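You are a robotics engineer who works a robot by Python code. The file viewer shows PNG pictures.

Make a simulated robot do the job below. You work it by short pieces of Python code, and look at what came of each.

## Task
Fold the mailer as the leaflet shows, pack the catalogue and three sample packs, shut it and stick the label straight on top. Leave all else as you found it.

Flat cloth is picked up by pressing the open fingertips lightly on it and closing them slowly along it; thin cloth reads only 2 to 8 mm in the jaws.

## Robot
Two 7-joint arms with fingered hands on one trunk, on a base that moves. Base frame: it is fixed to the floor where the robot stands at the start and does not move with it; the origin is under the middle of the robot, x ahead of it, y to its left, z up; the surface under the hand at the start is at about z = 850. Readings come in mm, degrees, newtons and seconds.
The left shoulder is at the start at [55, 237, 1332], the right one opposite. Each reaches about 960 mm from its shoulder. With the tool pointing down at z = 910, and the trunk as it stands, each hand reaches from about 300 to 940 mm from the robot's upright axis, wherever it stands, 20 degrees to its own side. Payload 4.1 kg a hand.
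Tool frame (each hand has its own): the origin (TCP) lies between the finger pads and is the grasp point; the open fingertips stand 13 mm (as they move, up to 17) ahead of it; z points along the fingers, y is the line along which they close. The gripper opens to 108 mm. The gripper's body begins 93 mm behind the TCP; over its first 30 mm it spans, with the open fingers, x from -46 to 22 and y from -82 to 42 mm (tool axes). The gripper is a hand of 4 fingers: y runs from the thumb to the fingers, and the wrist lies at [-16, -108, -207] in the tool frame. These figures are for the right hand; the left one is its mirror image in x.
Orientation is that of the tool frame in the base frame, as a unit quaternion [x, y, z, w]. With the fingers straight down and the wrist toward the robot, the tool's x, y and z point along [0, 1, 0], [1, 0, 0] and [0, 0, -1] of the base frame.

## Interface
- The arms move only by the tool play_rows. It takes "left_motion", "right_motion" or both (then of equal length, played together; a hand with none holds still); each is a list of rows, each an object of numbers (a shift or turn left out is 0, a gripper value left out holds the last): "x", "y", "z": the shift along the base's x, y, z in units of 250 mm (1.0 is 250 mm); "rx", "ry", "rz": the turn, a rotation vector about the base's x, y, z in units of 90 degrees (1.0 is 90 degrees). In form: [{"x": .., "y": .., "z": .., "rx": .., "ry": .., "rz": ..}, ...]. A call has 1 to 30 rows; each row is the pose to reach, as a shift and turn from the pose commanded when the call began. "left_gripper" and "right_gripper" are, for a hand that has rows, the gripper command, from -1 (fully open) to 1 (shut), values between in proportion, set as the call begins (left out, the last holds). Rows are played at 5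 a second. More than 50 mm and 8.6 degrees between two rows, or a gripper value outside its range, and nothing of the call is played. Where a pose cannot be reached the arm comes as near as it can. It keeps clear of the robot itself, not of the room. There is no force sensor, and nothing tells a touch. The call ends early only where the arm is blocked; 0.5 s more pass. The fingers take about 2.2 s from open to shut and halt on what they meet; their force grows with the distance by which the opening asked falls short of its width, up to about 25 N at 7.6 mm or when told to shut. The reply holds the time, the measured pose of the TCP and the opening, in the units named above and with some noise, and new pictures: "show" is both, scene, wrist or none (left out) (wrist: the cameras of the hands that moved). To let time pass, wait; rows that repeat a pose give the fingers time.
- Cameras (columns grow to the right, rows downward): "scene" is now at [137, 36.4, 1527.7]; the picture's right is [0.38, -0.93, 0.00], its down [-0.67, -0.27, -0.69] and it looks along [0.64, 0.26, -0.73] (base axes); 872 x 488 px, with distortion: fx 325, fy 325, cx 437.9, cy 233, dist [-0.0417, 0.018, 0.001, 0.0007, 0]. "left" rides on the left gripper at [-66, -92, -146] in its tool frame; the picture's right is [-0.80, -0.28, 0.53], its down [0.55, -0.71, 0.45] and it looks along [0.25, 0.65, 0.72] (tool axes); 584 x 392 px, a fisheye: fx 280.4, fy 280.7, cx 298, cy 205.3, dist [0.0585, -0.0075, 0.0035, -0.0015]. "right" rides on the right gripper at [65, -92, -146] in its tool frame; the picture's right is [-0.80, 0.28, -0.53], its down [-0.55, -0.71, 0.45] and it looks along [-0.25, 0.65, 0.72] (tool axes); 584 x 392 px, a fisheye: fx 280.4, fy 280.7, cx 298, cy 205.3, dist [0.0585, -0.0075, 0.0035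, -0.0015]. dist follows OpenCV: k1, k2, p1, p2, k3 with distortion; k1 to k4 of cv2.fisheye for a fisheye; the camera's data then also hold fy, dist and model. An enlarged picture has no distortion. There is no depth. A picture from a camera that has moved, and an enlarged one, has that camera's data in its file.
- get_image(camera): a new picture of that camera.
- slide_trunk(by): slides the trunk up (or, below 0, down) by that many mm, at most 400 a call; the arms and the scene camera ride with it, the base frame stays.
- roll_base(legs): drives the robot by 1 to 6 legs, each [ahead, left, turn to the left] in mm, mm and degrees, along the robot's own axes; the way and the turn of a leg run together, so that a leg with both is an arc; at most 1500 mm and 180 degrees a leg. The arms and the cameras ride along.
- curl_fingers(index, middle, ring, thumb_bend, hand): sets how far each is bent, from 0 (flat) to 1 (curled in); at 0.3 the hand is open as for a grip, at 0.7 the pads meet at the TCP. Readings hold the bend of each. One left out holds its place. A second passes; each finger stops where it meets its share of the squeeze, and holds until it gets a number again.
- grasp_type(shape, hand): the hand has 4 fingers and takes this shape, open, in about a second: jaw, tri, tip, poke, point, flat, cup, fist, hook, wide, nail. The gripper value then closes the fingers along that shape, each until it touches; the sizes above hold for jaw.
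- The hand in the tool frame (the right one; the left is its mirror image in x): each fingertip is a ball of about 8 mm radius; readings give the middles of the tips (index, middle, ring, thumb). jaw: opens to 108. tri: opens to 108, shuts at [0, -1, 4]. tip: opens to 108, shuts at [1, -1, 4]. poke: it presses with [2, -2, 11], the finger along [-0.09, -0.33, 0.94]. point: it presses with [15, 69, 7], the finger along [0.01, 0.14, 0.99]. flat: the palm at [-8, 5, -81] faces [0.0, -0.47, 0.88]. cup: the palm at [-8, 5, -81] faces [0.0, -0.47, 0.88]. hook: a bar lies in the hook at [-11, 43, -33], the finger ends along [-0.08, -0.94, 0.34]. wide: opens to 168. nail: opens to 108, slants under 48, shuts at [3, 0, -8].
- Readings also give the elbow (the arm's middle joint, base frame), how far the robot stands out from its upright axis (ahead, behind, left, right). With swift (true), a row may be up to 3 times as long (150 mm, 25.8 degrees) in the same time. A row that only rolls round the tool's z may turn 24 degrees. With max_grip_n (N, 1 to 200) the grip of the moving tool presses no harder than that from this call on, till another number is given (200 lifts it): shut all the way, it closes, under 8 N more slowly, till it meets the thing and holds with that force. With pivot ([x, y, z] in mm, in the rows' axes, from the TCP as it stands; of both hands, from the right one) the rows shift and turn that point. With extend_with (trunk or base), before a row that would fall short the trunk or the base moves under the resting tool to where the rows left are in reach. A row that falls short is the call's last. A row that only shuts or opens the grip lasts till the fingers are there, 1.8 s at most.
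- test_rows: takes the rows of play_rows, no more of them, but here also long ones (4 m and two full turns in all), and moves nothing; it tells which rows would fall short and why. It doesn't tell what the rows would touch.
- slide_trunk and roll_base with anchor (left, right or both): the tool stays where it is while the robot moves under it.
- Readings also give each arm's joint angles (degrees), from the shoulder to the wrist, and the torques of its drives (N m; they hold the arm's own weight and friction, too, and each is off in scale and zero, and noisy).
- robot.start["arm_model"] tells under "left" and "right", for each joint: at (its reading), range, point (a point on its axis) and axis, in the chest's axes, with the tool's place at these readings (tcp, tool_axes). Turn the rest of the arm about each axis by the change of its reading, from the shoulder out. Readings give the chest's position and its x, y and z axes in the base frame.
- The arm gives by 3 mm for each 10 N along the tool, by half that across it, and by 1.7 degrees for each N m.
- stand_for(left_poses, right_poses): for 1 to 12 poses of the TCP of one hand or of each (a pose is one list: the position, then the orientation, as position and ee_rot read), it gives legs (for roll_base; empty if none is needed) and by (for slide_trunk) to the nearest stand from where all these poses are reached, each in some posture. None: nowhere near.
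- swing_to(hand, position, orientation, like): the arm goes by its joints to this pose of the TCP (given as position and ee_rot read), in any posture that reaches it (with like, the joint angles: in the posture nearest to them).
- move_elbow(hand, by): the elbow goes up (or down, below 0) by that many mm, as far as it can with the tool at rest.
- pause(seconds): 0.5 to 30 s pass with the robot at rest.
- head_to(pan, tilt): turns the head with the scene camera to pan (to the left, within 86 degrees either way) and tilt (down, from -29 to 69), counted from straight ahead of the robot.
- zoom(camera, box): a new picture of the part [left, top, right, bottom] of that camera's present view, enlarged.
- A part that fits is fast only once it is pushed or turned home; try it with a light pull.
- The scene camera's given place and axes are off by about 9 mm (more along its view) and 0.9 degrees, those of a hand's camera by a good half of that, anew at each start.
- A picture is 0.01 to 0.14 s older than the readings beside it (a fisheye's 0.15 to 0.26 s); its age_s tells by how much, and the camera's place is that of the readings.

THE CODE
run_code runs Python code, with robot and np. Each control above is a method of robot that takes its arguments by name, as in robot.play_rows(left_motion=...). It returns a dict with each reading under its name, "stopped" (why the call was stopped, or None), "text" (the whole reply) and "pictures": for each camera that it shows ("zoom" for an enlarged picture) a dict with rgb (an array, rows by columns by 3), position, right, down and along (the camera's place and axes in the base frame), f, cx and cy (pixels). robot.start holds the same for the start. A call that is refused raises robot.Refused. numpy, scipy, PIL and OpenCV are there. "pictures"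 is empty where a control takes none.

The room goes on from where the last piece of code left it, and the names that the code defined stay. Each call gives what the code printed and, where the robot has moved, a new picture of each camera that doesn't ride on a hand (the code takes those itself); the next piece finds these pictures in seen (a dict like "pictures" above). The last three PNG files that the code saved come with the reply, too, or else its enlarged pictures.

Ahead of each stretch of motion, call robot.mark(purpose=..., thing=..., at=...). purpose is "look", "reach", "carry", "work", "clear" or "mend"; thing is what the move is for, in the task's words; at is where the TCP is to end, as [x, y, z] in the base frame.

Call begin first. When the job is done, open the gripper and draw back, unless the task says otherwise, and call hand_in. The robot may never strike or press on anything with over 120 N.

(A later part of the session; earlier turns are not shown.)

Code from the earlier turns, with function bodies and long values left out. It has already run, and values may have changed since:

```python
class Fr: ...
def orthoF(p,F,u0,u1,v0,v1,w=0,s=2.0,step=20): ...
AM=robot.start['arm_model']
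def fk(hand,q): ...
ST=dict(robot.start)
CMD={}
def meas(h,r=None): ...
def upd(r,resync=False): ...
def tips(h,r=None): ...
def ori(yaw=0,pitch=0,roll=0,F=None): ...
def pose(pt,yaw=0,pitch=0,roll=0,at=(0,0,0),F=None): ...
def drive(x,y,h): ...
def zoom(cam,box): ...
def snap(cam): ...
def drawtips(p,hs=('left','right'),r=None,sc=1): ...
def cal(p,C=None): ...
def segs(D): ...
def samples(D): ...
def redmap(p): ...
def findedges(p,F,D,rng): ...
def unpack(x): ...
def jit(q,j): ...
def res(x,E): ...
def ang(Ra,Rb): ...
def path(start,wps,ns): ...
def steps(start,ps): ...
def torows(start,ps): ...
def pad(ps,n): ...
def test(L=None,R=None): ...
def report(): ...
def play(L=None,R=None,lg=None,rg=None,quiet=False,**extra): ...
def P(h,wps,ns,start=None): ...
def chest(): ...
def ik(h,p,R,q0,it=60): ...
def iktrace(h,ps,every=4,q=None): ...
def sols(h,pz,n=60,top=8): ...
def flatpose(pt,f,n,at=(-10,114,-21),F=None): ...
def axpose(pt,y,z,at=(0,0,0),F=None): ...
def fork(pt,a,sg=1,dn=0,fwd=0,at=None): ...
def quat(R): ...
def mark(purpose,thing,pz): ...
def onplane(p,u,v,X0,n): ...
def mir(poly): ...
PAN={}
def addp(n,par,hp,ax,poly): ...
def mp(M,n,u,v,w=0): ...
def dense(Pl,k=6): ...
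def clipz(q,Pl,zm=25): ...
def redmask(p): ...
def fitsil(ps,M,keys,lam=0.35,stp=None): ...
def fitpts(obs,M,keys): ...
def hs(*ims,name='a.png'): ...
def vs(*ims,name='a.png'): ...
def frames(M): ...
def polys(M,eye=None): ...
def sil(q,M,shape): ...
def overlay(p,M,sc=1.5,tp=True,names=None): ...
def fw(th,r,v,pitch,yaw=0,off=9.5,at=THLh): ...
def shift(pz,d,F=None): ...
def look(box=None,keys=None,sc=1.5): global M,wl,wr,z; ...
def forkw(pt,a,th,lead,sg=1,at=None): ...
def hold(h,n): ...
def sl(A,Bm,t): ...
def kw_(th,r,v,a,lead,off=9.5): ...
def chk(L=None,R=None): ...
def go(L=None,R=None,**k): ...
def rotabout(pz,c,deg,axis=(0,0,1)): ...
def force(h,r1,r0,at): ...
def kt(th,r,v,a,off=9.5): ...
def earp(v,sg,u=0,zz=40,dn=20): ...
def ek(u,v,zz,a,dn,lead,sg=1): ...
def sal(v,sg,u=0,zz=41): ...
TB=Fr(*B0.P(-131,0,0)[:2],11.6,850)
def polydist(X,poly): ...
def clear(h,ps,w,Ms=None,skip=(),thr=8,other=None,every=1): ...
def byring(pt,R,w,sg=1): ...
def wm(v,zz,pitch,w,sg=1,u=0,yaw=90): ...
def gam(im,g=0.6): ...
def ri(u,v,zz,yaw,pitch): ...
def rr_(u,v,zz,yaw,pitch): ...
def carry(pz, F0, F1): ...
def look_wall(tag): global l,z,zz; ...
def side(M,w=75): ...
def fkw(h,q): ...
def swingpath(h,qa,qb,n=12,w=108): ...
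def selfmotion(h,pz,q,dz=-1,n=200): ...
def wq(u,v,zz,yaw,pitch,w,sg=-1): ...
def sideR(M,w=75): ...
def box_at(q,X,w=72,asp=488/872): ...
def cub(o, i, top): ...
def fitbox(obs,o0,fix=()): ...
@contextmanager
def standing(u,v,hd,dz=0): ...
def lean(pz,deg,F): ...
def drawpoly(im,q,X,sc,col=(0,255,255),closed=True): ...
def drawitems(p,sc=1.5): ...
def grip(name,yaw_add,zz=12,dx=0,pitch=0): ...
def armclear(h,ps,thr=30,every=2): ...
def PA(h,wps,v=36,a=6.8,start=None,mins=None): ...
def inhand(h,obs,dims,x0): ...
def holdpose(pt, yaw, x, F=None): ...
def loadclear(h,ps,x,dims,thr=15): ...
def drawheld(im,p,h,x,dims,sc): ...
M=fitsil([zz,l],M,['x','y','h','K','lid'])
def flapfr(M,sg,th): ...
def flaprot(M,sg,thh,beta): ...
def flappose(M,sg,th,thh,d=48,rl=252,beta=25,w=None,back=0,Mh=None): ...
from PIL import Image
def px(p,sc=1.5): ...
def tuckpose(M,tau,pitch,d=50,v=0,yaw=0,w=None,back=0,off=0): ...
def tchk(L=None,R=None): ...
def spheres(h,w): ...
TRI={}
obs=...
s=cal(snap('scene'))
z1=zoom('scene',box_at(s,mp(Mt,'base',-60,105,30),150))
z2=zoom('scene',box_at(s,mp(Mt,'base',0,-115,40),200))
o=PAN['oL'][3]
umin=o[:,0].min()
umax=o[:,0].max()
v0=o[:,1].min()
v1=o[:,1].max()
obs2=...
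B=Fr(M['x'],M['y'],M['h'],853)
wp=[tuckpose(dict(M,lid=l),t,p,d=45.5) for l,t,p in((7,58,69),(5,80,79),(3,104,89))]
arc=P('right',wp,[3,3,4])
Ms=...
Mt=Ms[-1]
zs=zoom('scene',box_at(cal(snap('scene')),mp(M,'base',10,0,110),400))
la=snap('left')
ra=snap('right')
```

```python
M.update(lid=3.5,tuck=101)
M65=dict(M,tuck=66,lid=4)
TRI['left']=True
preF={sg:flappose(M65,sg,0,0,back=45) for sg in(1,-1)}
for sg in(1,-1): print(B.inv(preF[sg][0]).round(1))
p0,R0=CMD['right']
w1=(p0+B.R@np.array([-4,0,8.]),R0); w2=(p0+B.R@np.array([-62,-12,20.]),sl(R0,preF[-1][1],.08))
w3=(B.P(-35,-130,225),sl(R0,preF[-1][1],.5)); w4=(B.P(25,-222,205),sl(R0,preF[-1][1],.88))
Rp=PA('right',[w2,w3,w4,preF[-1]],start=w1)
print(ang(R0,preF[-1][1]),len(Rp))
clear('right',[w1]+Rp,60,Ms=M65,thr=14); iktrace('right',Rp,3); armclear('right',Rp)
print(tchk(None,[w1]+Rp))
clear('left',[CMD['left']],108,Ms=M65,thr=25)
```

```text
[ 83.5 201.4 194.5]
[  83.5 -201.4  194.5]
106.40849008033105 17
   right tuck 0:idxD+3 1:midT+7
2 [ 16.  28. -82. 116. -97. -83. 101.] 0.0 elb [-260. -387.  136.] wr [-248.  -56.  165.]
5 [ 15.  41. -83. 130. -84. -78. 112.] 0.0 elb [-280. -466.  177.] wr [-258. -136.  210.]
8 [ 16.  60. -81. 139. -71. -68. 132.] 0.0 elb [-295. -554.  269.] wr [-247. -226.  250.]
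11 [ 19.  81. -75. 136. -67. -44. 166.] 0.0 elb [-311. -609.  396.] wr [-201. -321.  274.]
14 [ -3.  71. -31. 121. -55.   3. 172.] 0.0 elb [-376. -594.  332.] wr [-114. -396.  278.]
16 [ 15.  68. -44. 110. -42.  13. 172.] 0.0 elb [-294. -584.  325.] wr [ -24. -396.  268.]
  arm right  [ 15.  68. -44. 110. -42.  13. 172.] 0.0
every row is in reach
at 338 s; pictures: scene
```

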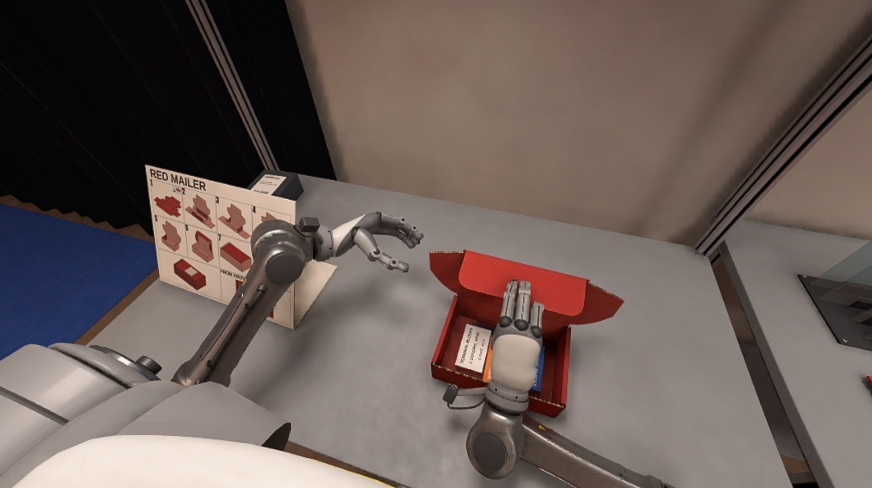

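```python
print(AM['left']['range'],AM['right']['range'])
res=sols('right',preF[-1],n=80)
ql=np.array(ST['left_joint angles'])
for sgn in ([1,1,-1,1,-1,1,-1],[1,1,-1,1,-1,1,1]):
    q,e,pts=ik('right',*preF[-1],ql*sgn); print(sgn,q.round(0),e,B.inv(pts[3]).round(0))
```

```text
[[-66.0, 170.0], [-23.0, 147.0], [-147.0, 147.0], [2.0, 144.0], [-164.0, 164.0], [-115.0, 115.0], [-172.0, 172.0]] [[-66.0, 170.0], [-23.0, 147.0], [-147.0, 147.0], [2.0, 144.0], [-164.0, 164.0], [-115.0, 115.0], [-172.0, 172.0]]
  m 26 [ 19.  73. -55. 118.  -2.   3. 133.] elb [-285. -593.  353.] wr [ -24. -396.  268.]
  m 21 [  53.   81.  -81.  112. -143.  -11.  -67.] elb [-207. -591.  469.] wr [ -24. -396.  268.]
  m 18 [ 17.  72. -49. 126.  43.  -6.  89.] elb [-292. -593.  349.] wr [ -24. -396.  268.]
  m 16 [  4.  11.  12. 128.  66. -82.  37.] elb [-314. -318.  102.] wr [ -24. -396.  268.]
  m 16 [ 51.  82. -79. 128. 130.   9.  18.] elb [-219. -595.  467.] wr [ -24. -396.  268.]
  m 13 [   3.   37.   -3.  105.  -90.   52. -159.] elb [-332. -470.  170.] wr [ -24. -396.  268.]
[1, 1, -1, 1, -1, 1, -1] [  47.   81.  -71.  116. -164.   -6.  -47.] 7.557458403094826e-05 [-220. -595.  456.]
[1, 1, -1, 1, -1, 1, 1] [  1.  30.  -0. 128.  70. -61.  45.] 1.0798245883797915e-07 [-342. -428.  141.]
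at 338 s; pictures: none, as the robot has not moved
```

```python
qa=np.array(ST['right_joint angles']); qb,_,_=ik('right',*preF[-1],[1,30,0,128,70,-61,45])
for t in np.linspace(0,1,6):
    p,R,pts=fkw('right',qa+(qb-qa)*t); print(round(t,1),B.inv(p).round(0),(B.R.T@R[:,2]).round(2),(B.R.T@R[:,1]).round(2))
for pm,rm,ym in [(45,25,15),(35,30,10),(30,35,15),(40,35,10)]:
    Rm=ori(ym,pm,rm); 
    print(pm,rm,ym,(B.R.T@Rm[:,2]).round(2),round(ang(R0,Rm)),round(ang(Rm,preF[-1][1])))
    w2=(p0+B.R@np.array([-62,-12,20.]),sl(R0,Rm,.15))
    Rp=PA('right',[w2,(B.P(-25,-120,215),Rm),(B.P(30,-220,200),sl(Rm,preF[-1][1],.75)),preF[-1]],start=w1)
    iktrace('right',Rp,4); print(tchk(None,[w1]+Rp))
```

```text
0.0 [ 31.  -2. 218.] [ 1.    0.   -0.01] [0.01 0.   1.  ]
0.2 [ 136. -110.  155.] [ 0.82 -0.2  -0.54] [ 0.52 -0.17  0.84]
0.4 [ 161. -184.   84.] [ 0.47 -0.05 -0.88] [ 0.82 -0.36  0.45]
0.6 [ 146. -206.   56.] [ 0.19  0.31 -0.93] [ 0.93 -0.36  0.07]
0.8 [ 120. -201.   96.] [ 0.06  0.67 -0.74] [ 0.98 -0.19 -0.1 ]
1.0 [  83. -201.  194.] [-0.    0.91 -0.42] [ 1.    0.   -0.01]
45 25 15 [ 0.61  0.47 -0.64] 55 53
3 [ 15.  31. -82. 122. -91. -80.  99.] 0.0 elb [-269. -408.  144.] wr [-253.  -80.  187.]
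7 [ 15.  52. -80. 139. -65. -69. 111.] 0.0 elb [-286. -520.  226.] wr [-240. -192.  257.]
11 [ 15.  78. -67. 137. -55. -37. 151.] 0.0 elb [-319. -606.  378.] wr [-182. -317.  284.]
15 [  8.  70. -40. 115. -48.   9. 172.] 0.0 elb [-326. -592.  332.] wr [ -61. -398.  274.]
16 [ 15.  68. -44. 110. -42.  13. 172.] 0.0 elb [-294. -584.  325.] wr [ -24. -396.  268.]
every row is in reach
35 30 10 [ 0.49  0.5  -0.71] 64 45
3 [ 14.  29. -82. 123. -89. -81.  98.] 0.0 elb [-273. -399.  138.] wr [-255.  -73.  196.]
7 [ 13.  45. -78. 141. -61. -73. 103.] 0.0 elb [-291. -488.  192.] wr [-242. -168.  271.]
11 [  58.   79. -118.  140.  -56.  -56.  165.] 0.0 elb [-202. -588.  464.] wr [-183. -299.  301.]
15 [  9.  71. -41. 115. -46.   9. 172.] 0.0 elb [-322. -593.  337.] wr [ -58. -399.  276.]
16 [ 15.  68. -44. 110. -42.  13. 172.] 0.0 elb [-294. -584.  325.] wr [ -24. -396.  268.]
right hand would fall short: row 10, 11, 12, 13, 14 (row 10: joint 4 at its end (1 is at the shoulder); short by 4.0 mm and 2.0 degrees; another posture of the arm reaches the last pose; with extend_with the robot looks for a plac
30 35 15 [ 0.35  0.61 -0.71] 73 36
3 [ 15.  31. -82. 124. -88. -79.  98.] 0.0 elb [-270. -405.  142.] wr [-254.  -79.  200.]
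7 [ 15.  46. -79. 141. -60. -70. 105.] 0.0 elb [-280. -493.  201.] wr [-236. -171.  272.]
11 [  64.   77. -122.  140.  -56.  -54.  166.] 0.0 elb [-180. -579.  472.] wr [-177. -291.  305.]
15 [  9.  71. -40. 114. -46.  11. 172.] 0.0 elb [-322. -592.  333.] wr [ -54. -402.  275.]
16 [ 15.  68. -44. 110. -42.  13. 172.] 0.0 elb [-294. -584.  325.] wr [ -24. -396.  268.]
right hand would fall short: row 11, 12, 13 (row 11: joint 4 at its end (1 is at the shoulder); short by 16.0 mm and 8.0 degrees; another posture of the arm reaches the last pose; with extend_with the robot looks for a place from 
40 35 10 [ 0.56  0.54 -0.63] 63 44
3 [ 15.  29. -82. 121. -91. -82. 101.] 0.0 elb [-271. -398.  138.] wr [-254.  -71.  189.]
7 [ 13.  46. -79. 138. -67. -73. 112.] 0.0 elb [-291. -489.  194.] wr [-246. -165.  253.]
11 [ 12.  74. -66. 140. -49. -42. 146.] 0.0 elb [-324. -597.  347.] wr [-191. -298.  286.]
15 [  9.  71. -41. 115. -45.   8. 170.] 0.0 elb [-325. -592.  334.] wr [ -60. -399.  274.]
16 [ 15.  68. -45. 110. -41.  12. 171.] 0.0 elb [-293. -585.  327.] wr [ -24. -396.  268.]
every row is in reach
at 338 s; pictures: scene
```

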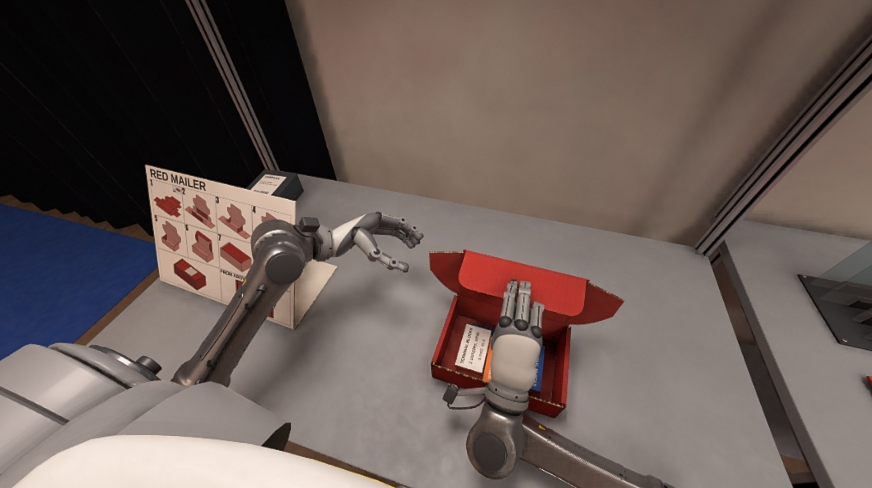

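```python
def flapseq(M,sg,lid0=None):
    l0=M['lid'] if lid0 is None else lid0; Mm=dict(M,lid=l0)
    A=[flappose(M,sg,0,0)]
    Bq=[flappose(Mm,sg,t,h) for t,h in((12,16),(35,30),(62,42))]
    C=[flappose(Mm,sg,t,h,w=w) for t,h,w in((66,38,25),(80,27,48),(99,15,50))]
    D=[flappose(dict(M,lid=l),sg,99,15,w=50,Mh=Mm) for l in(20,35,50)]
    return A,Bq,C,D
for back in(0,80,140):
    x0,y0,h0=ST['robot x, y, heading']; tb=TB.inv(np.array([x0,y0,850]))
    with standing(tb[0]-back,tb[1],h0-11.6):
        print('back',back)
        for h,sg in(('left',1),('right',-1)):
            q,e,_=ik(h,*preF[sg],[0,30,0,128,68,-60,48])
            A,Bq,C,D=flapseq(M65,sg)
            ps=PA(h,A+Bq+C+D,start=preF[sg]); print(h,len(ps),q.round(0)); iktrace(h,ps,5,q)
```

```text
back 0
left 17 [ -5.  32.   5. 130.  71. -58.  45.]
4 [-12.  15.  -4. 138.  37. -57.  57.] 0.0 elb [-394.  335.  105.] wr [-85. 316. 250.]
9 [-27. -11. -18. 144.  -2. -53.  59.] 0.0 elb [-486.  153.  123.] wr [-179.  214.  250.]
14 [-24.  28. -27. 144.  10. -39.  79.] 0.0 elb [-475.  407.  152.] wr [-178.  266.  233.]
16 [-31.  25. -27. 140.  14. -31.  68.] 0.0 elb [-528.  383.  163.] wr [-210.  266.  185.]
right 17 [  2.  30.  -2. 127.  70. -60.  45.]
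4 [ -6.  15. -10. 135.  37. -58.  57.] 0.0 elb [-391. -333.  100.] wr [ -85. -317.  250.]
9 [-22.  -9. -23. 141.  -3. -54.  60.] 0.0 elb [-482. -155.  113.] wr [-179. -214.  251.]
14 [-21.  12. -21. 144.  26. -54.  55.] 0.0 elb [-495. -295.  110.] wr [-178. -266.  233.]
16 [-29.  11. -21. 141.  31. -46.  45.] 0.0 elb [-546. -284.  128.] wr [-210. -266.  185.]
back 80
left 17 [  6.  32.   3. 118.  72. -58.  43.]
4 [ -0.  17.  -3. 127.  39. -56.  59.] 0.0 elb [-394.  345.  108.] wr [-85. 316. 250.]
9 [-12.  -8. -13. 135.  -2. -55.  66.] 0.0 elb [-478.  177.   97.] wr [-179.  214.  251.]
14 [-14.  11. -12. 138.  29. -55.  58.] 0.0 elb [-490.  301.  100.] wr [-178.  266.  233.]
16 [-21.  11. -14. 135.  31. -46.  51.] 0.0 elb [-541.  300.  111.] wr [-210.  266.  185.]
right 17 [ 13.  29.  -5. 114.  70. -59.  43.]
4 [  5.  16. -10. 123.  38. -56.  59.] 0.0 elb [-394. -343.  107.] wr [ -85. -317.  250.]
9 [ -8.  -8. -18. 131.  -3. -56.  67.] 0.0 elb [-477. -180.   95.] wr [-179. -214.  251.]
14 [ -8.  10. -18. 135.  28. -56.  58.] 0.0 elb [-488. -300.   94.] wr [-178. -266.  233.]
16 [-16.  11. -20. 132.  30. -48.  52.] 0.0 elb [-539. -300.  101.] wr [-210. -266.  185.]
back 140
left 17 [ 14.  32.   1. 107.  74. -58.  40.]
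4 [  7.  19.  -4. 117.  41. -54.  59.] 0.0 elb [-399.  348.  119.] wr [-85. 316. 250.]
9 [ -3.  -5.  -9. 127.  -1. -55.  70.] 0.0 elb [-477.  192.   92.] wr [-179.  214.  251.]
14 [ -5.  13. -11. 130.  30. -54.  60.] 0.0 elb [-488.  311.   98.] wr [-178.  266.  233.]
16 [-12.  12. -13. 128.  32. -47.  54.] 0.0 elb [-537.  310.  101.] wr [-210.  266.  185.]
right 17 [ 21.  28.  -6. 103.  72. -59.  39.]
4 [ 13.  16. -10. 113.  39. -54.  58.] 0.0 elb [-400. -347.  120.] wr [ -85. -317.  250.]
9 [  1.  -7. -15. 122.  -3. -55.  70.] 0.0 elb [-478. -195.   94.] wr [-179. -214.  251.]
14 [  0.  11. -17. 126.  29. -55.  60.] 0.0 elb [-487. -309.   95.] wr [-178. -266.  233.]
16 [ -7.  11. -19. 125.  30. -48.  55.] 0.0 elb [-536. -308.   94.] wr [-210. -266.  185.]
at 338 s; pictures: none, as the robot has not moved
```

```python
p0,R0=CMD['right']
w1=(p0+B.R@np.array([-5,0,15.]),R0)
mark('clear','tuck flap of the mailer',(p0+B.R@np.array([-155,0,15.]),R0))
go(None,P('right',[w1],[6]),rg=1-2*70/108,max_grip_n=200)
ra=snap('right'); la=snap('left')
Image.fromarray(overlay(la,M65,2)).save('/tmp/b.png'); Image.fromarray(overlay(ra,M65,2)).save('/tmp/c.png')
print(B.inv(np.array([*ST['robot x, y, heading'][:2],850])))
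```

```text
right 6 [3.3 0. ]
every row is in reach
t 339.4
left tcpB [ 70.  213.5 198.1] errB [-1.1  1.3 -0.5] ang 0.4 w 60.9 q [-9.2, 31.0, 5.6, 136.2, 65.3, -59.4, 52.9] elbB [-360.  442.  150.]
   tipsB [[108.3, 208.5, 201.1], [107.5, 216.7, 185.0], [105.9, 227.4, 170.3], [32.7, 209.6, 196.0]] bend [0.48, 0.48, 0.48, 0.49]
right tcpB [ 32.    0.  229.4] errB [-0.9  0.   0.5] ang 0.1 w 61.6 q [21.9, 21.6, -78.4, 101.8, -102.0, -84.9, 101.0] elbB [-218. -348.  136.]
   tipsB [[37.0, 9.6, 268.1], [36.0, -9.1, 268.2], [-27.3, -27.3, 223.1], [34.4, -2.9, 188.0]] bend [0.47, 0.47, 0.95, 0.48]
[-426.42977066    7.3824587    -3.        ]
at 339 s; pictures: scene, b.png, c.png
```

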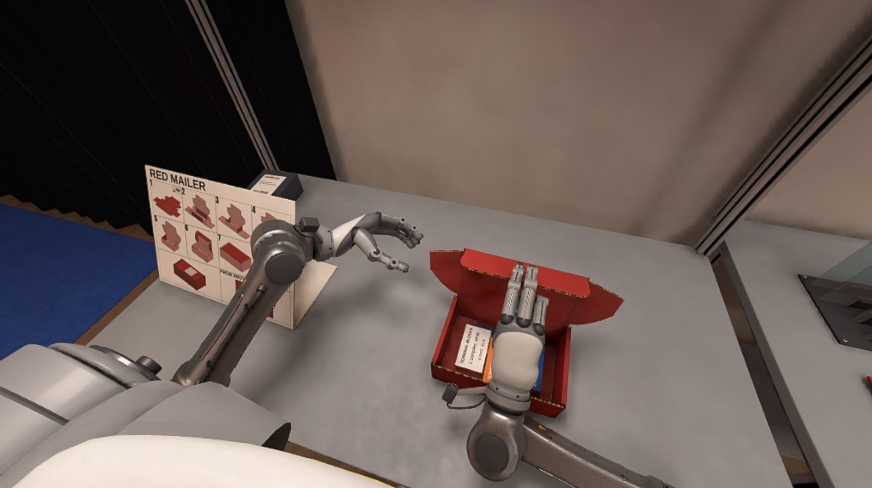

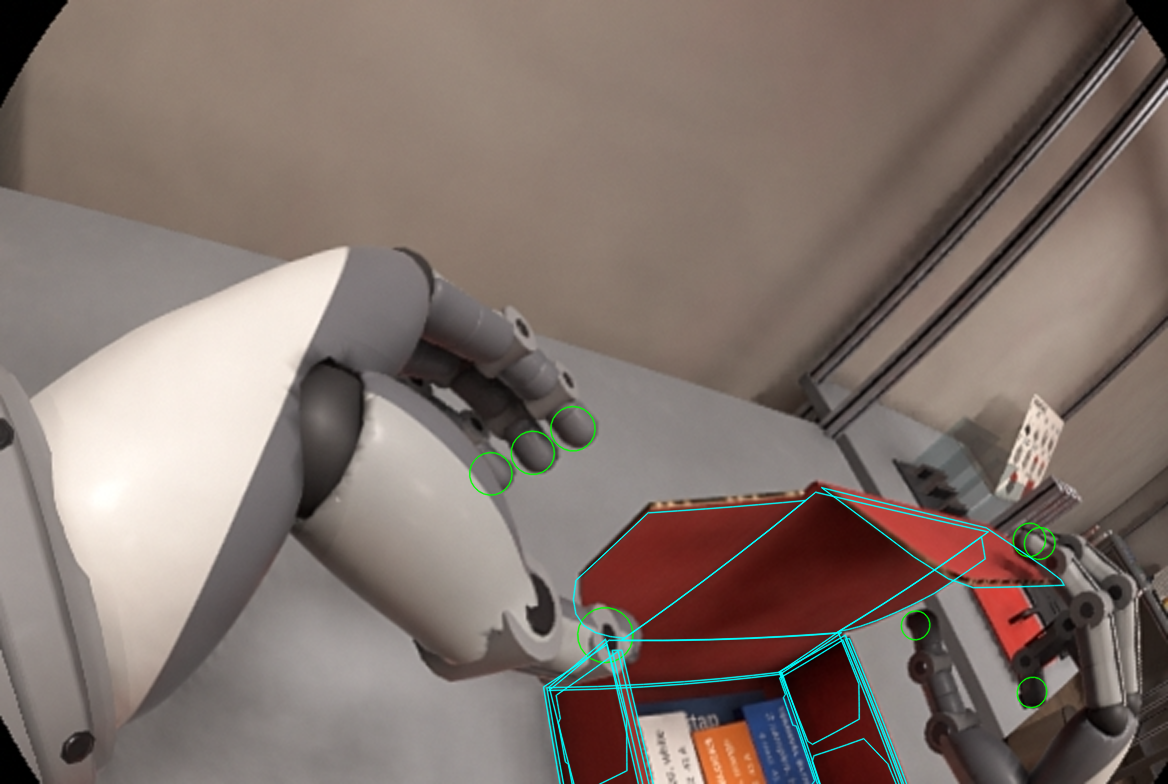

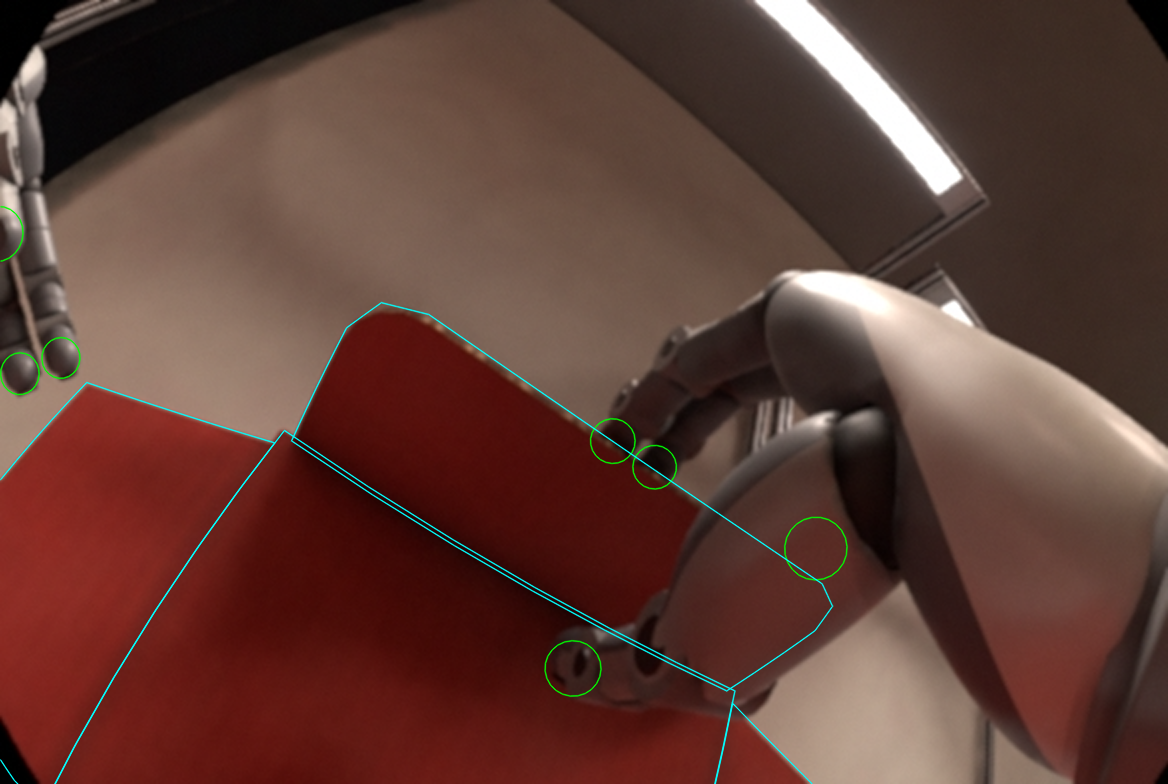

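```python
tp=B.P(-576,0,0); leg=drive(tp[0],tp[1],9.5); print(leg)
r=upd(robot.roll_base(legs=[leg]),True); print(r['stopped'],r['t'],r['robot x, y, heading']); report()
s=cal(snap('scene')); zs=zoom('scene',box_at(s,mp(M,'base',10,0,110),340)); la=snap('left'); ra=snap('right')
Mt=fitsil([zs],M65,['x','y','h','lid'])
Image.fromarray(overlay(zs,Mt,1.5)).save('/tmp/a.png'); Image.fromarray(overlay(la,Mt,2)).save('/tmp/b.png'); Image.fromarray(overlay(ra,Mt,2)).save('/tmp/c.png')
```

```text
[-149.31628026691317, -11.687731165246813, 3.3]
None 341.4 [-33.9, -127.1, 9.9]
left tcpB [-90.  232.7 199.2] errB [0. 0. 0.] ang 0.0 w 60.9 q [-9.2, 31.0, 5.6, 136.1, 65.2, -59.4, 52.9] elbB [-536.  439.  144.]
   tipsB [[-51.5, 229.9, 202.3], [-52.7, 238.1, 186.2], [-54.8, 248.7, 171.5], [-127.1, 226.8, 197.0]] bend [0.48, 0.48, 0.48, 0.49]
right tcpB [-117.6   16.7  229.1] errB [0. 0. 0.] ang 0.0 w 69.5 q [21.9, 21.6, -78.4, 101.7, -102.0, -84.9, 101.1] elbB [-345. -344.  135.]
   tipsB [[-113.8, 25.9, 270.7], [-112.7, 8.3, 270.8], [-175.3, -13.7, 222.9], [-115.5, 11.5, 186.2]] bend [0.44, 0.44, 0.95, 0.44]
{'x': 531.9, 'y': -28.7, 'h': 9.8, 'lid': 3.3} 0.1344
at 341 s; pictures: scene, a.png, b.png, c.png
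```

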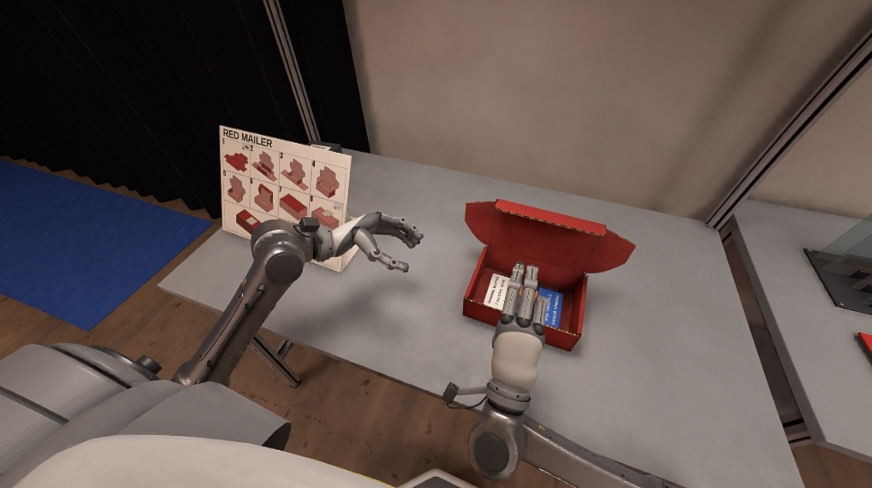

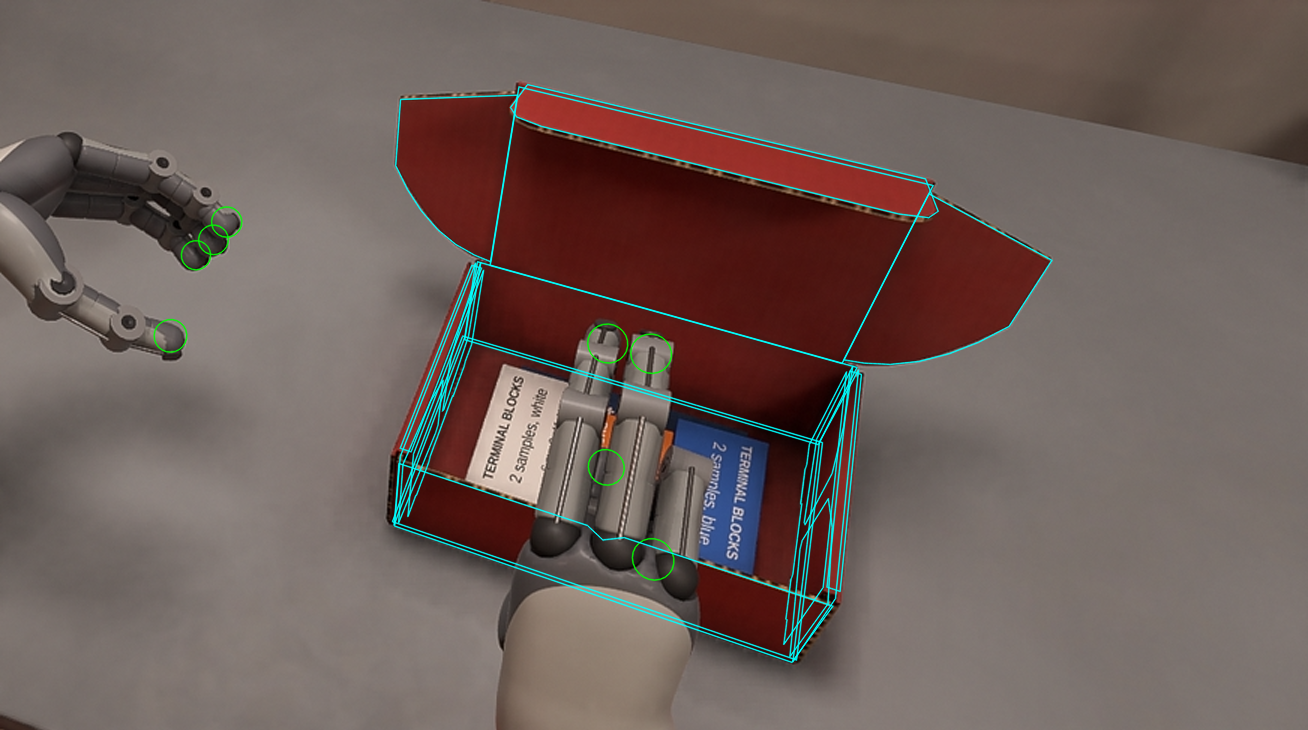

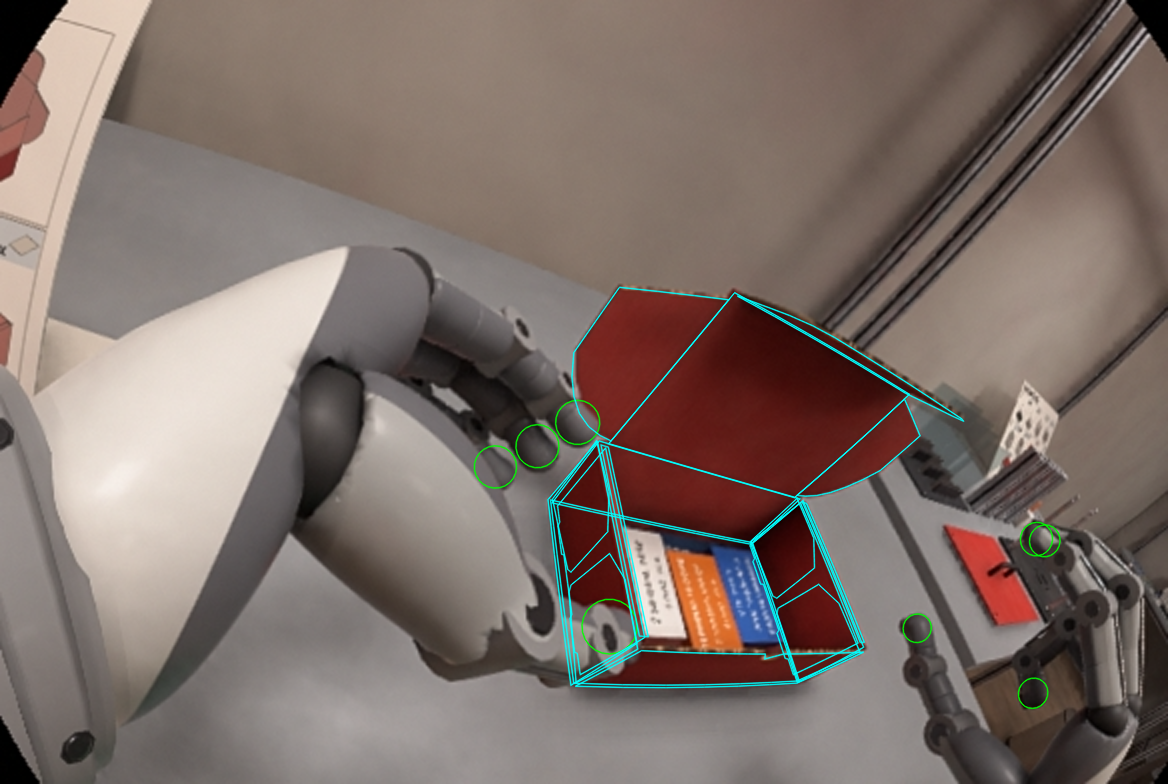

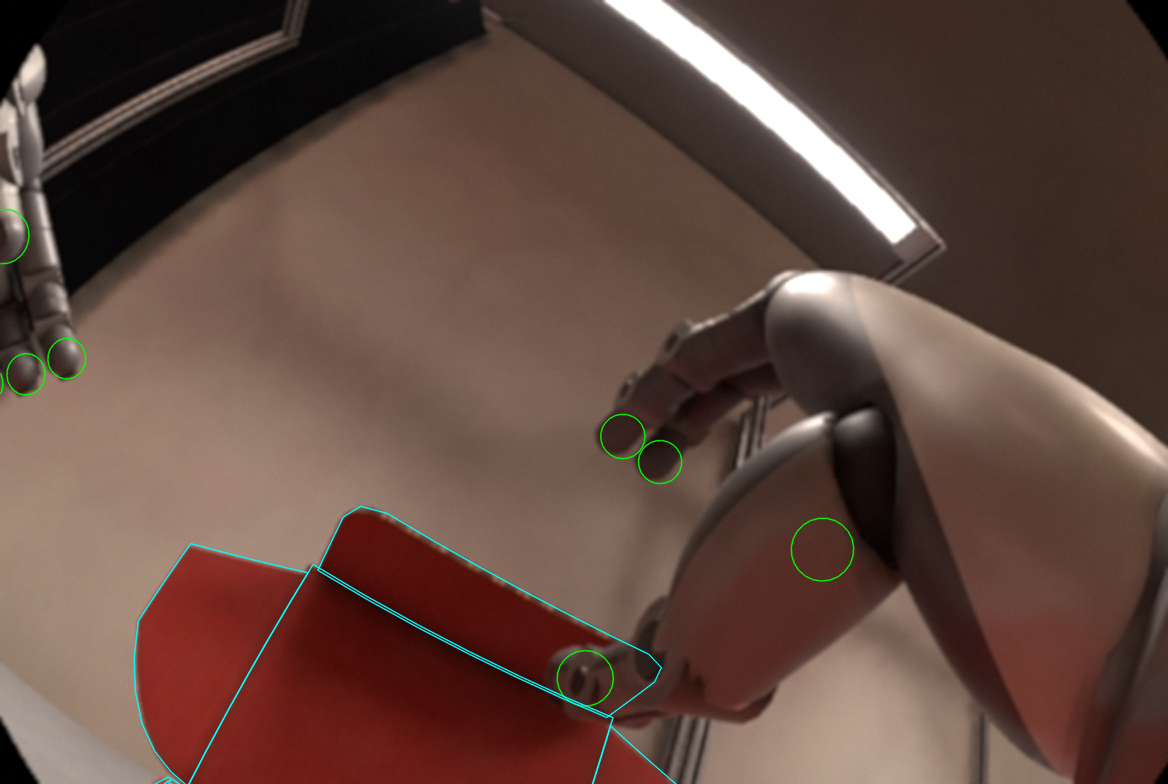

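```python
M.update(x=531.9,y=-28.7,h=9.8,lid=3.3,tuck=68); B=Fr(M['x'],M['y'],M['h'],853)
preF={sg:flappose(M,sg,0,0,back=50) for sg in(1,-1)}
p0,R0=CMD['right']
cand=[]
for (pa,ra_,ya),(pb,rb,yb),Pa,Pb in [((45,5,0),(10,25,-5),(-20,-90,190),(45,-205,160)),((40,0,-5),(5,25,-10),(-10,-100,180),(50,-215,150)),((50,10,0),(10,35,0),(-20,-100,200),(50,-215,180))]:
    Rp=PA('right',[(B.P(*Pa),ori(ya,pa,ra_)),(B.P(*Pb),ori(yb,pb,rb)),preF[-1]])
    print(len(Rp)); iktrace('right',Rp,3); clear('right',Rp,64,thr=14); print(tchk(None,Rp)); cand.append(Rp)
```

```text
20
2 [ 20.  26. -74. 110. -85. -79.  97.] 0.0 elb [-360. -371.  141.] wr [-311.  -44.  170.]
5 [ 20.  31. -65. 120. -56. -76.  86.] 0.0 elb [-359. -403.  156.] wr [-263.  -95.  237.]
8 [ 20.  40. -55. 126. -26. -71.  85.] 0.0 elb [-355. -456.  192.] wr [-201. -172.  283.]
11 [ 23.  52. -45. 124.   7. -60.  86.] 0.0 elb [-350. -517.  255.] wr [-129. -267.  312.]
14 [ 25.  57. -41. 117.  32. -42.  83.] 0.0 elb [-348. -538.  287.] wr [ -77. -332.  309.]
17 [ 31.  64. -47. 110.  65. -19.  70.] 0.0 elb [-331. -556.  335.] wr [ -37. -385.  285.]
19 [ 38.  66. -53. 105. 101. -13.  43.] 0.0 elb [-312. -558.  368.] wr [ -22. -400.  272.]
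   right tuck 7:idxP+9
   right fR 10:idxT+10 11:idxT+11
every row is in reach
22
2 [ 20.  24. -74. 109. -87. -80.  95.] 0.0 elb [-362. -362.  137.] wr [-312.  -35.  166.]
5 [ 19.  27. -65. 118. -61. -78.  82.] 0.0 elb [-364. -378.  143.] wr [-268.  -72.  229.]
8 [ 20.  30. -55. 123. -34. -80.  74.] 0.0 elb [-352. -400.  158.] wr [-209. -123.  280.]
11 [ 19.  39. -42. 125.  -6. -72.  76.] 0.0 elb [-360. -456.  190.] wr [-151. -217.  304.]
14 [ 21.  46. -34. 121.  23. -66.  75.] 0.0 elb [-348. -491.  227.] wr [ -91. -290.  322.]
17 [ 20.  49. -27. 114.  47. -47.  67.] 0.0 elb [-359. -510.  241.] wr [ -58. -357.  301.]
20 [ 23.  52. -26. 107.  78. -35.  51.] 0.0 elb [-347. -520.  261.] wr [ -27. -395.  277.]
21 [ 23.  51. -25. 105.  85. -34.  46.] 0.0 elb [-344. -519.  261.] wr [ -22. -400.  272.]
   right tuck 7:idxP+9 8:idxP+10
   right fR 11:idxT+8 12:idxT+12
every row is in reach
18
2 [ 20.  28. -73. 111. -83. -79. 100.] 0.0 elb [-360. -384.  147.] wr [-302.  -58.  176.]
5 [ 20.  36. -63. 122. -52. -74.  93.] 0.0 elb [-357. -431.  173.] wr [-248. -125.  247.]
8 [ 21.  50. -54. 127. -22. -60.  98.] 0.0 elb [-362. -508.  237.] wr [-189. -225.  288.]
11 [ 27.  64. -51. 122.  10. -41.  99.] 0.0 elb [-353. -560.  321.] wr [-118. -315.  316.]
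14 [ 34.  68. -57. 112.  36. -18.  94.] 0.0 elb [-333. -567.  362.] wr [ -59. -373.  302.]
17 [ 51.  71. -80. 104.  57.   8.  91.] 0.0 elb [-288. -558.  419.] wr [ -22. -400.  272.]
   right fR 10:idxT+13
every row is in reach
at 341 s; pictures: scene
```

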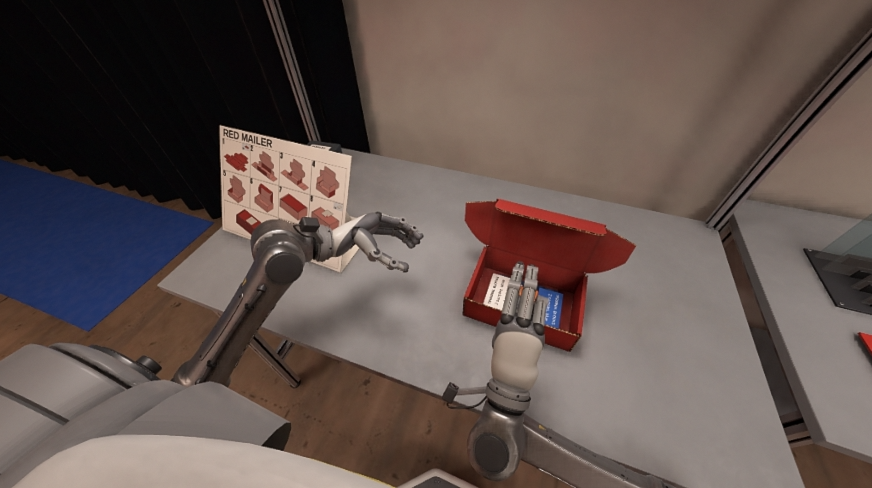

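```python
Rp=PA('right',[(B.P(-28,-108,175),ori(-5,40,0)),(B.P(42,-226,150),ori(-10,5,25)),preF[-1]],v=40,a=7.2)
Lp=P('left',[preF[1]],[12])
clear('right',Rp,64,thr=14); clear('left',Lp,np.maximum(108-9*np.arange(12),56),thr=14); armclear('left',Lp); armclear('right',Rp)
assert 'every row' in tchk(Lp,Rp)
mark('reach','side flaps of the lid',flappose(M,1,0,0))
upd(robot.grasp_type(shape='tri',hand='left')); TRI={}
go(Lp,Rp,lg=1-2*56/108,rg=1-2*56/108)
s=cal(snap('scene')); zs=zoom('scene',box_at(s,mp(M,'base',10,0,110),340)); la=snap('left'); ra=snap('right')
Image.fromarray(overlay(zs,M,1.5)).save('/tmp/a.png'); Image.fromarray(overlay(la,M,2)).save('/tmp/b.png'); Image.fromarray(overlay(ra,M,2)).save('/tmp/c.png')
```

```text
arm left  [ 19.  31.  -3. 104.  73. -59.  40.] 0.0
  arm right  [ 25.  54. -28. 105.  87. -31.  46.] 0.0
left 21 [19.   0.8]
right 21 [29.1  7.3]
every row is in reach
t 347.6
left tcpB [ 84.4 206.2 196.2] errB [-0.6  0.3 -0.4] ang 0.3 w 55.9 q [17.7, 30.9, -2.4, 105.6, 73.1, -58.5, 40.7] elbB [-357.  427.  170.]
   tipsB [[121.1, 199.0, 202.0], [120.5, 206.5, 185.6], [75.3, 272.6, 197.1], [48.3, 203.3, 192.5]] bend [0.49, 0.49, 0.95, 0.49]
right tcpB [  85.2 -205.3  195.9] errB [ 0.2  0.6 -0.7] ang 0.3 w 56.1 q [24.1, 55.1, -29.1, 106.3, 85.7, -29.7, 47.8] elbB [-344. -533.  282.]
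   tipsB [[120.4, -197.5, 201.8], [120.6, -205.5, 185.5], [76.6, -269.7, 196.4], [49.9, -203.7, 192.3]] bend [0.5, 0.49, 0.95, 0.49]
at 348 s; pictures: scene, a.png, b.png, c.png
```

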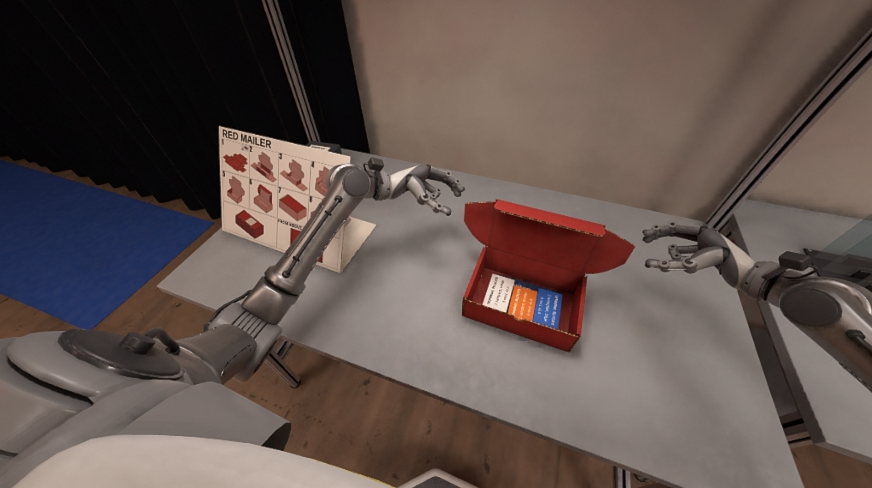

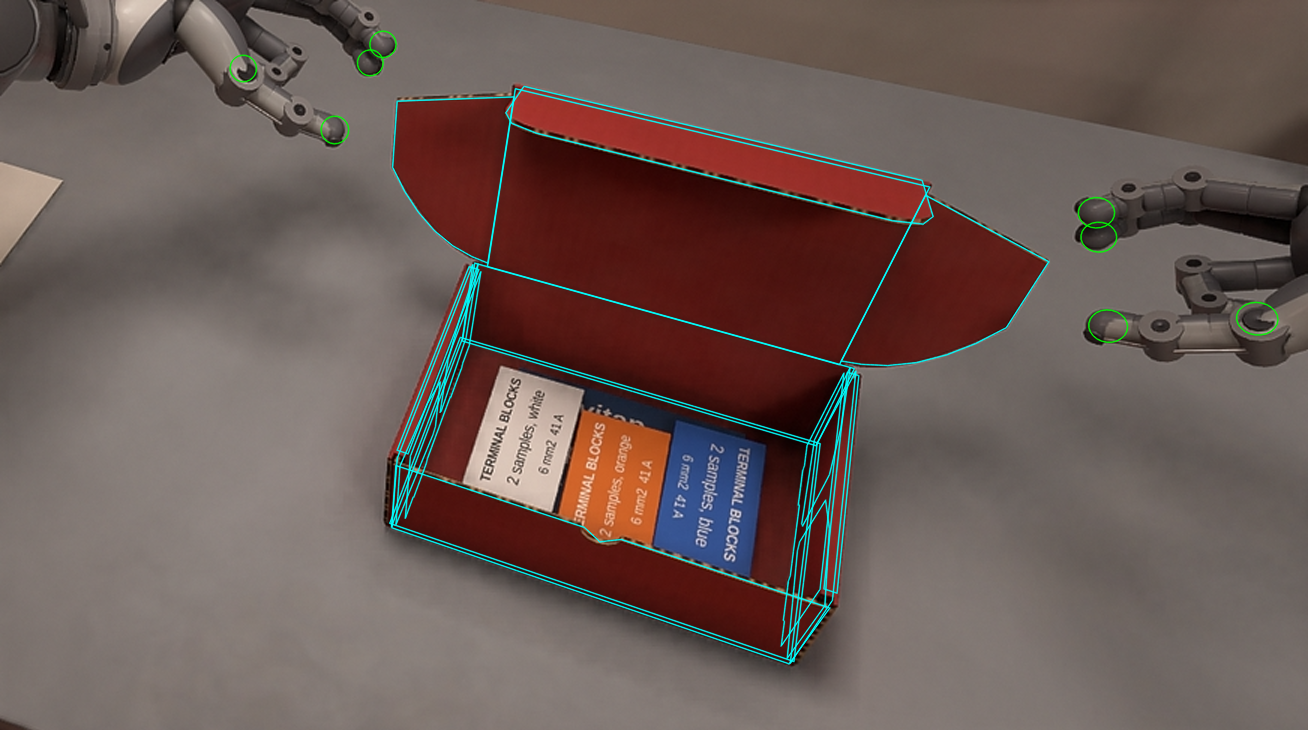

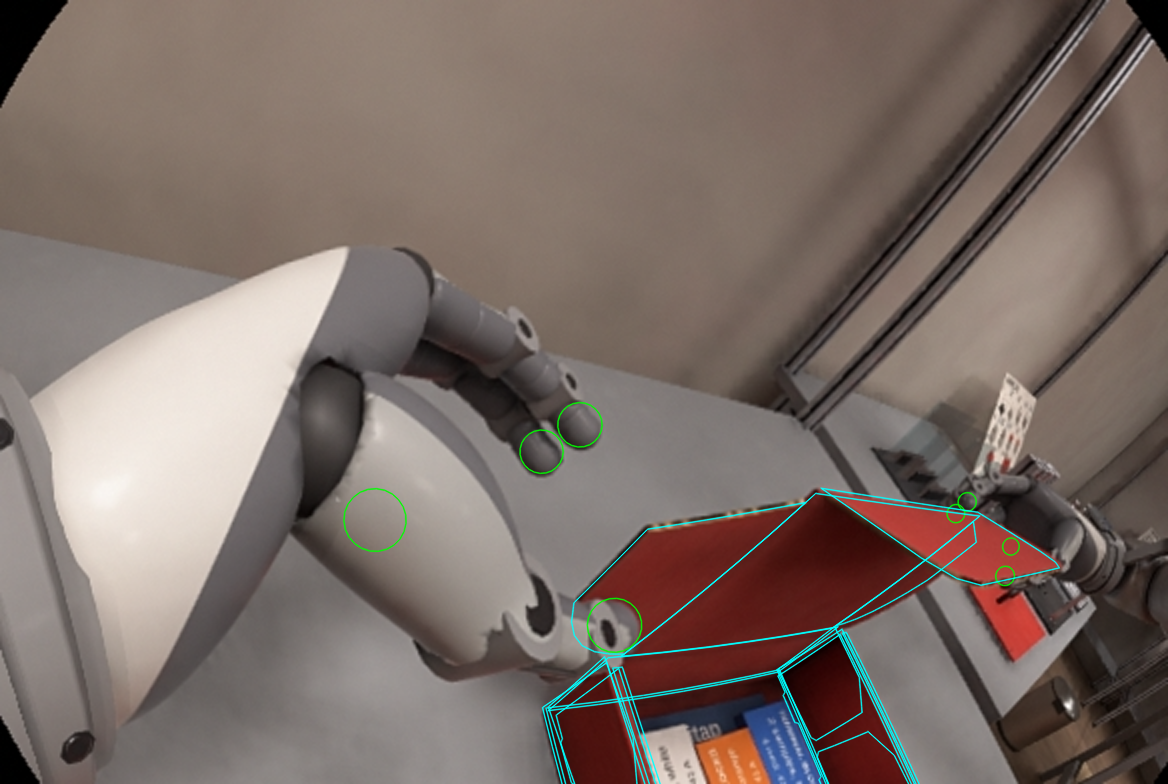

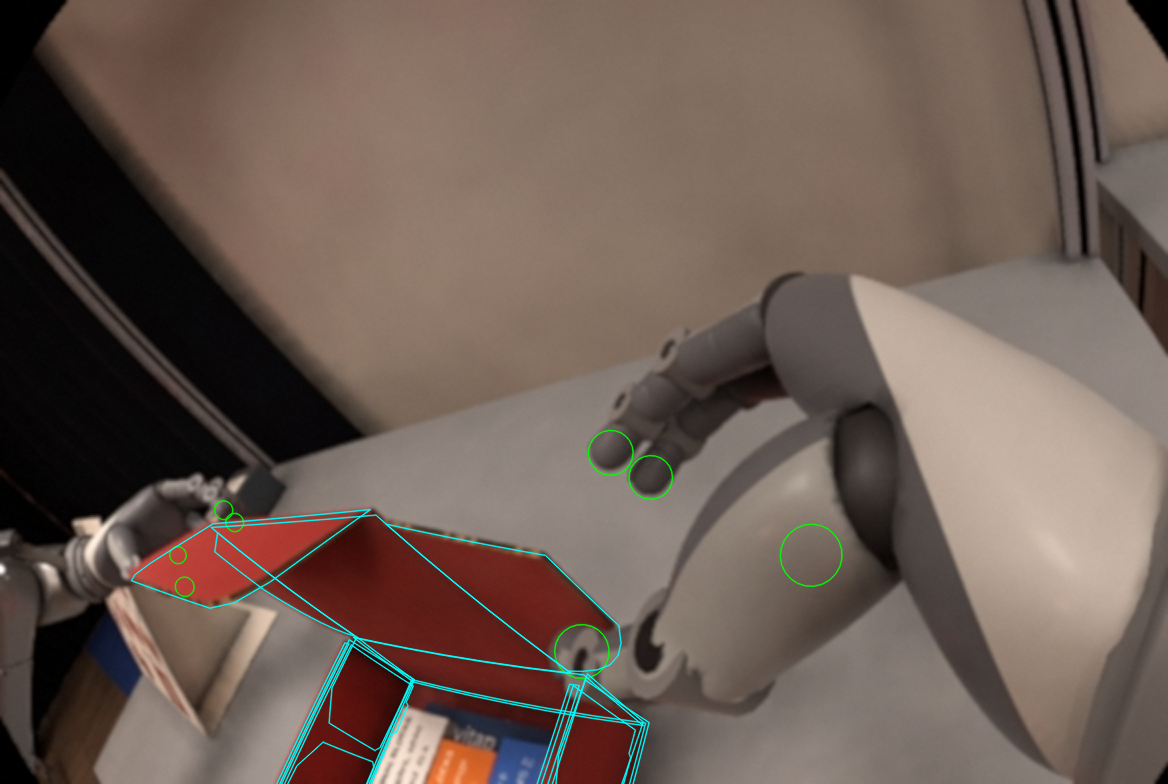

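```python
HS=(('left',1),('right',-1))
G={h:flappose(M,sg,0,13,d=49) for h,sg in HS}
A_={h:P(h,[G[h]],[4]) for h,sg in HS}
for h,sg in HS: clear(h,A_[h],[48,40,30,24],thr=5)
go(A_['left'],A_['right'],lg=1-2*20/108,rg=1-2*20/108,quiet=True)
go([G['left']]*3,[G['right']]*3,lg=1,rg=1,max_grip_n=12)
r_g=dict(ST)
Mm=dict(M,lid=2.5)
F_={h:P(h,[flappose(Mm,sg,t,hh,d=d) for t,hh,d in((14,23,47),(36,35,46),(62,43,46))],[2,3,4]) for h,sg in HS}
mark('work','side flaps of the lid',F_['left'][-1])
go(F_['left'],F_['right'])
for h,sg in HS: print(force(h,ST,r_g,(0,0,0)))
Mt=dict(Mm,fL=62,fR=62)
s=cal(snap('scene')); zs=zoom('scene',box_at(s,mp(M,'base',10,0,110),340)); la=snap('left'); ra=snap('right')
Image.fromarray(overlay(zs,Mt,1.5)).save('/tmp/a.png'); Image.fromarray(overlay(la,Mt,2)).save('/tmp/b.png'); Image.fromarray(overlay(ra,Mt,2)).save('/tmp/c.png')
```

```text
left 4 [15.2  4. ]
right 4 [15.2  4. ]
every row is in reach
left 3 [0. 0.]
right 3 [0. 0.]
every row is in reach
t 351.9
left tcpB [ 84.  161.7 174. ] errB [ 0.3  0.1 -1.5] ang 0.1 w 0.0 q [12.6, 20.1, -6.9, 112.7, 45.5, -53.7, 56.3] elbB [-387.  363.  132.]
   tipsB [[89.4, 154.5, 180.3], [90.0, 163.1, 164.2], [63.0, 234.7, 179.8], [75.7, 156.2, 173.3]] bend [0.7, 0.7, 1.0, 0.69]
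right tcpB [  82.6 -161.1  174.2] errB [-1.2  0.4 -1.3] ang 0.1 w 0.1 q [15.5, 39.1, -25.5, 112.2, 40.8, -35.0, 77.8] elbB [-376. -462.  188.]
   tipsB [[90.1, -155.6, 180.9], [89.9, -163.3, 163.8], [62.1, -234.3, 179.9], [75.3, -156.8, 174.6]] bend [0.7, 0.7, 1.0, 0.7]
left 9 [6.5 5.5]
right 9 [6.4 5.5]
every row is in reach
t 354.2
left tcpB [ 41.8 137.9 178.7] errB [-1.2  4.7  1.8] ang 0.5 w 0.0 q [2.5, 4.5, -19.8, 121.6, -12.7, -56.4, 91.5] elbB [-459.  257.   95.]
   tipsB [[52.0, 136.7, 184.7], [42.8, 142.2, 167.4], [-13.1, 190.2, 186.4], [36.6, 129.4, 178.4]] bend [0.7, 0.71, 1.0, 0.69]
right tcpB [  43.8 -137.6  176.6] errB [ 0.9 -4.3 -0.3] ang 0.5 w 0.9 q [4.2, 12.3, -24.9, 120.8, -14.9, -56.2, 102.2] elbB [-445. -304.   99.]
   tipsB [[55.3, -137.2, 183.1], [46.5, -142.7, 165.3], [-10.9, -190.2, 184.2], [39.7, -130.1, 177.0]] bend [0.7, 0.71, 1.0, 0.7]
(array([11.9, 11.2,  0.4]), array([-3.8, -8. , -9.4, -0.3,  1.2,  0.2, -0.1]), array([-2.2, -4.3, -2. , -1.3, -1. ,  0.1,  0.1]))
(array([ 22.9, -14.2,  -0.2]), array([ -4.4, -11.5, -13.7,   2.2,   1.5,   0.4,  -0.1]), array([-0.6, -6.4, -2.7, -1.4, -1.3, -0.3,  0.3]))
at 354 s; pictures: scene, a.png, b.png, c.png
```

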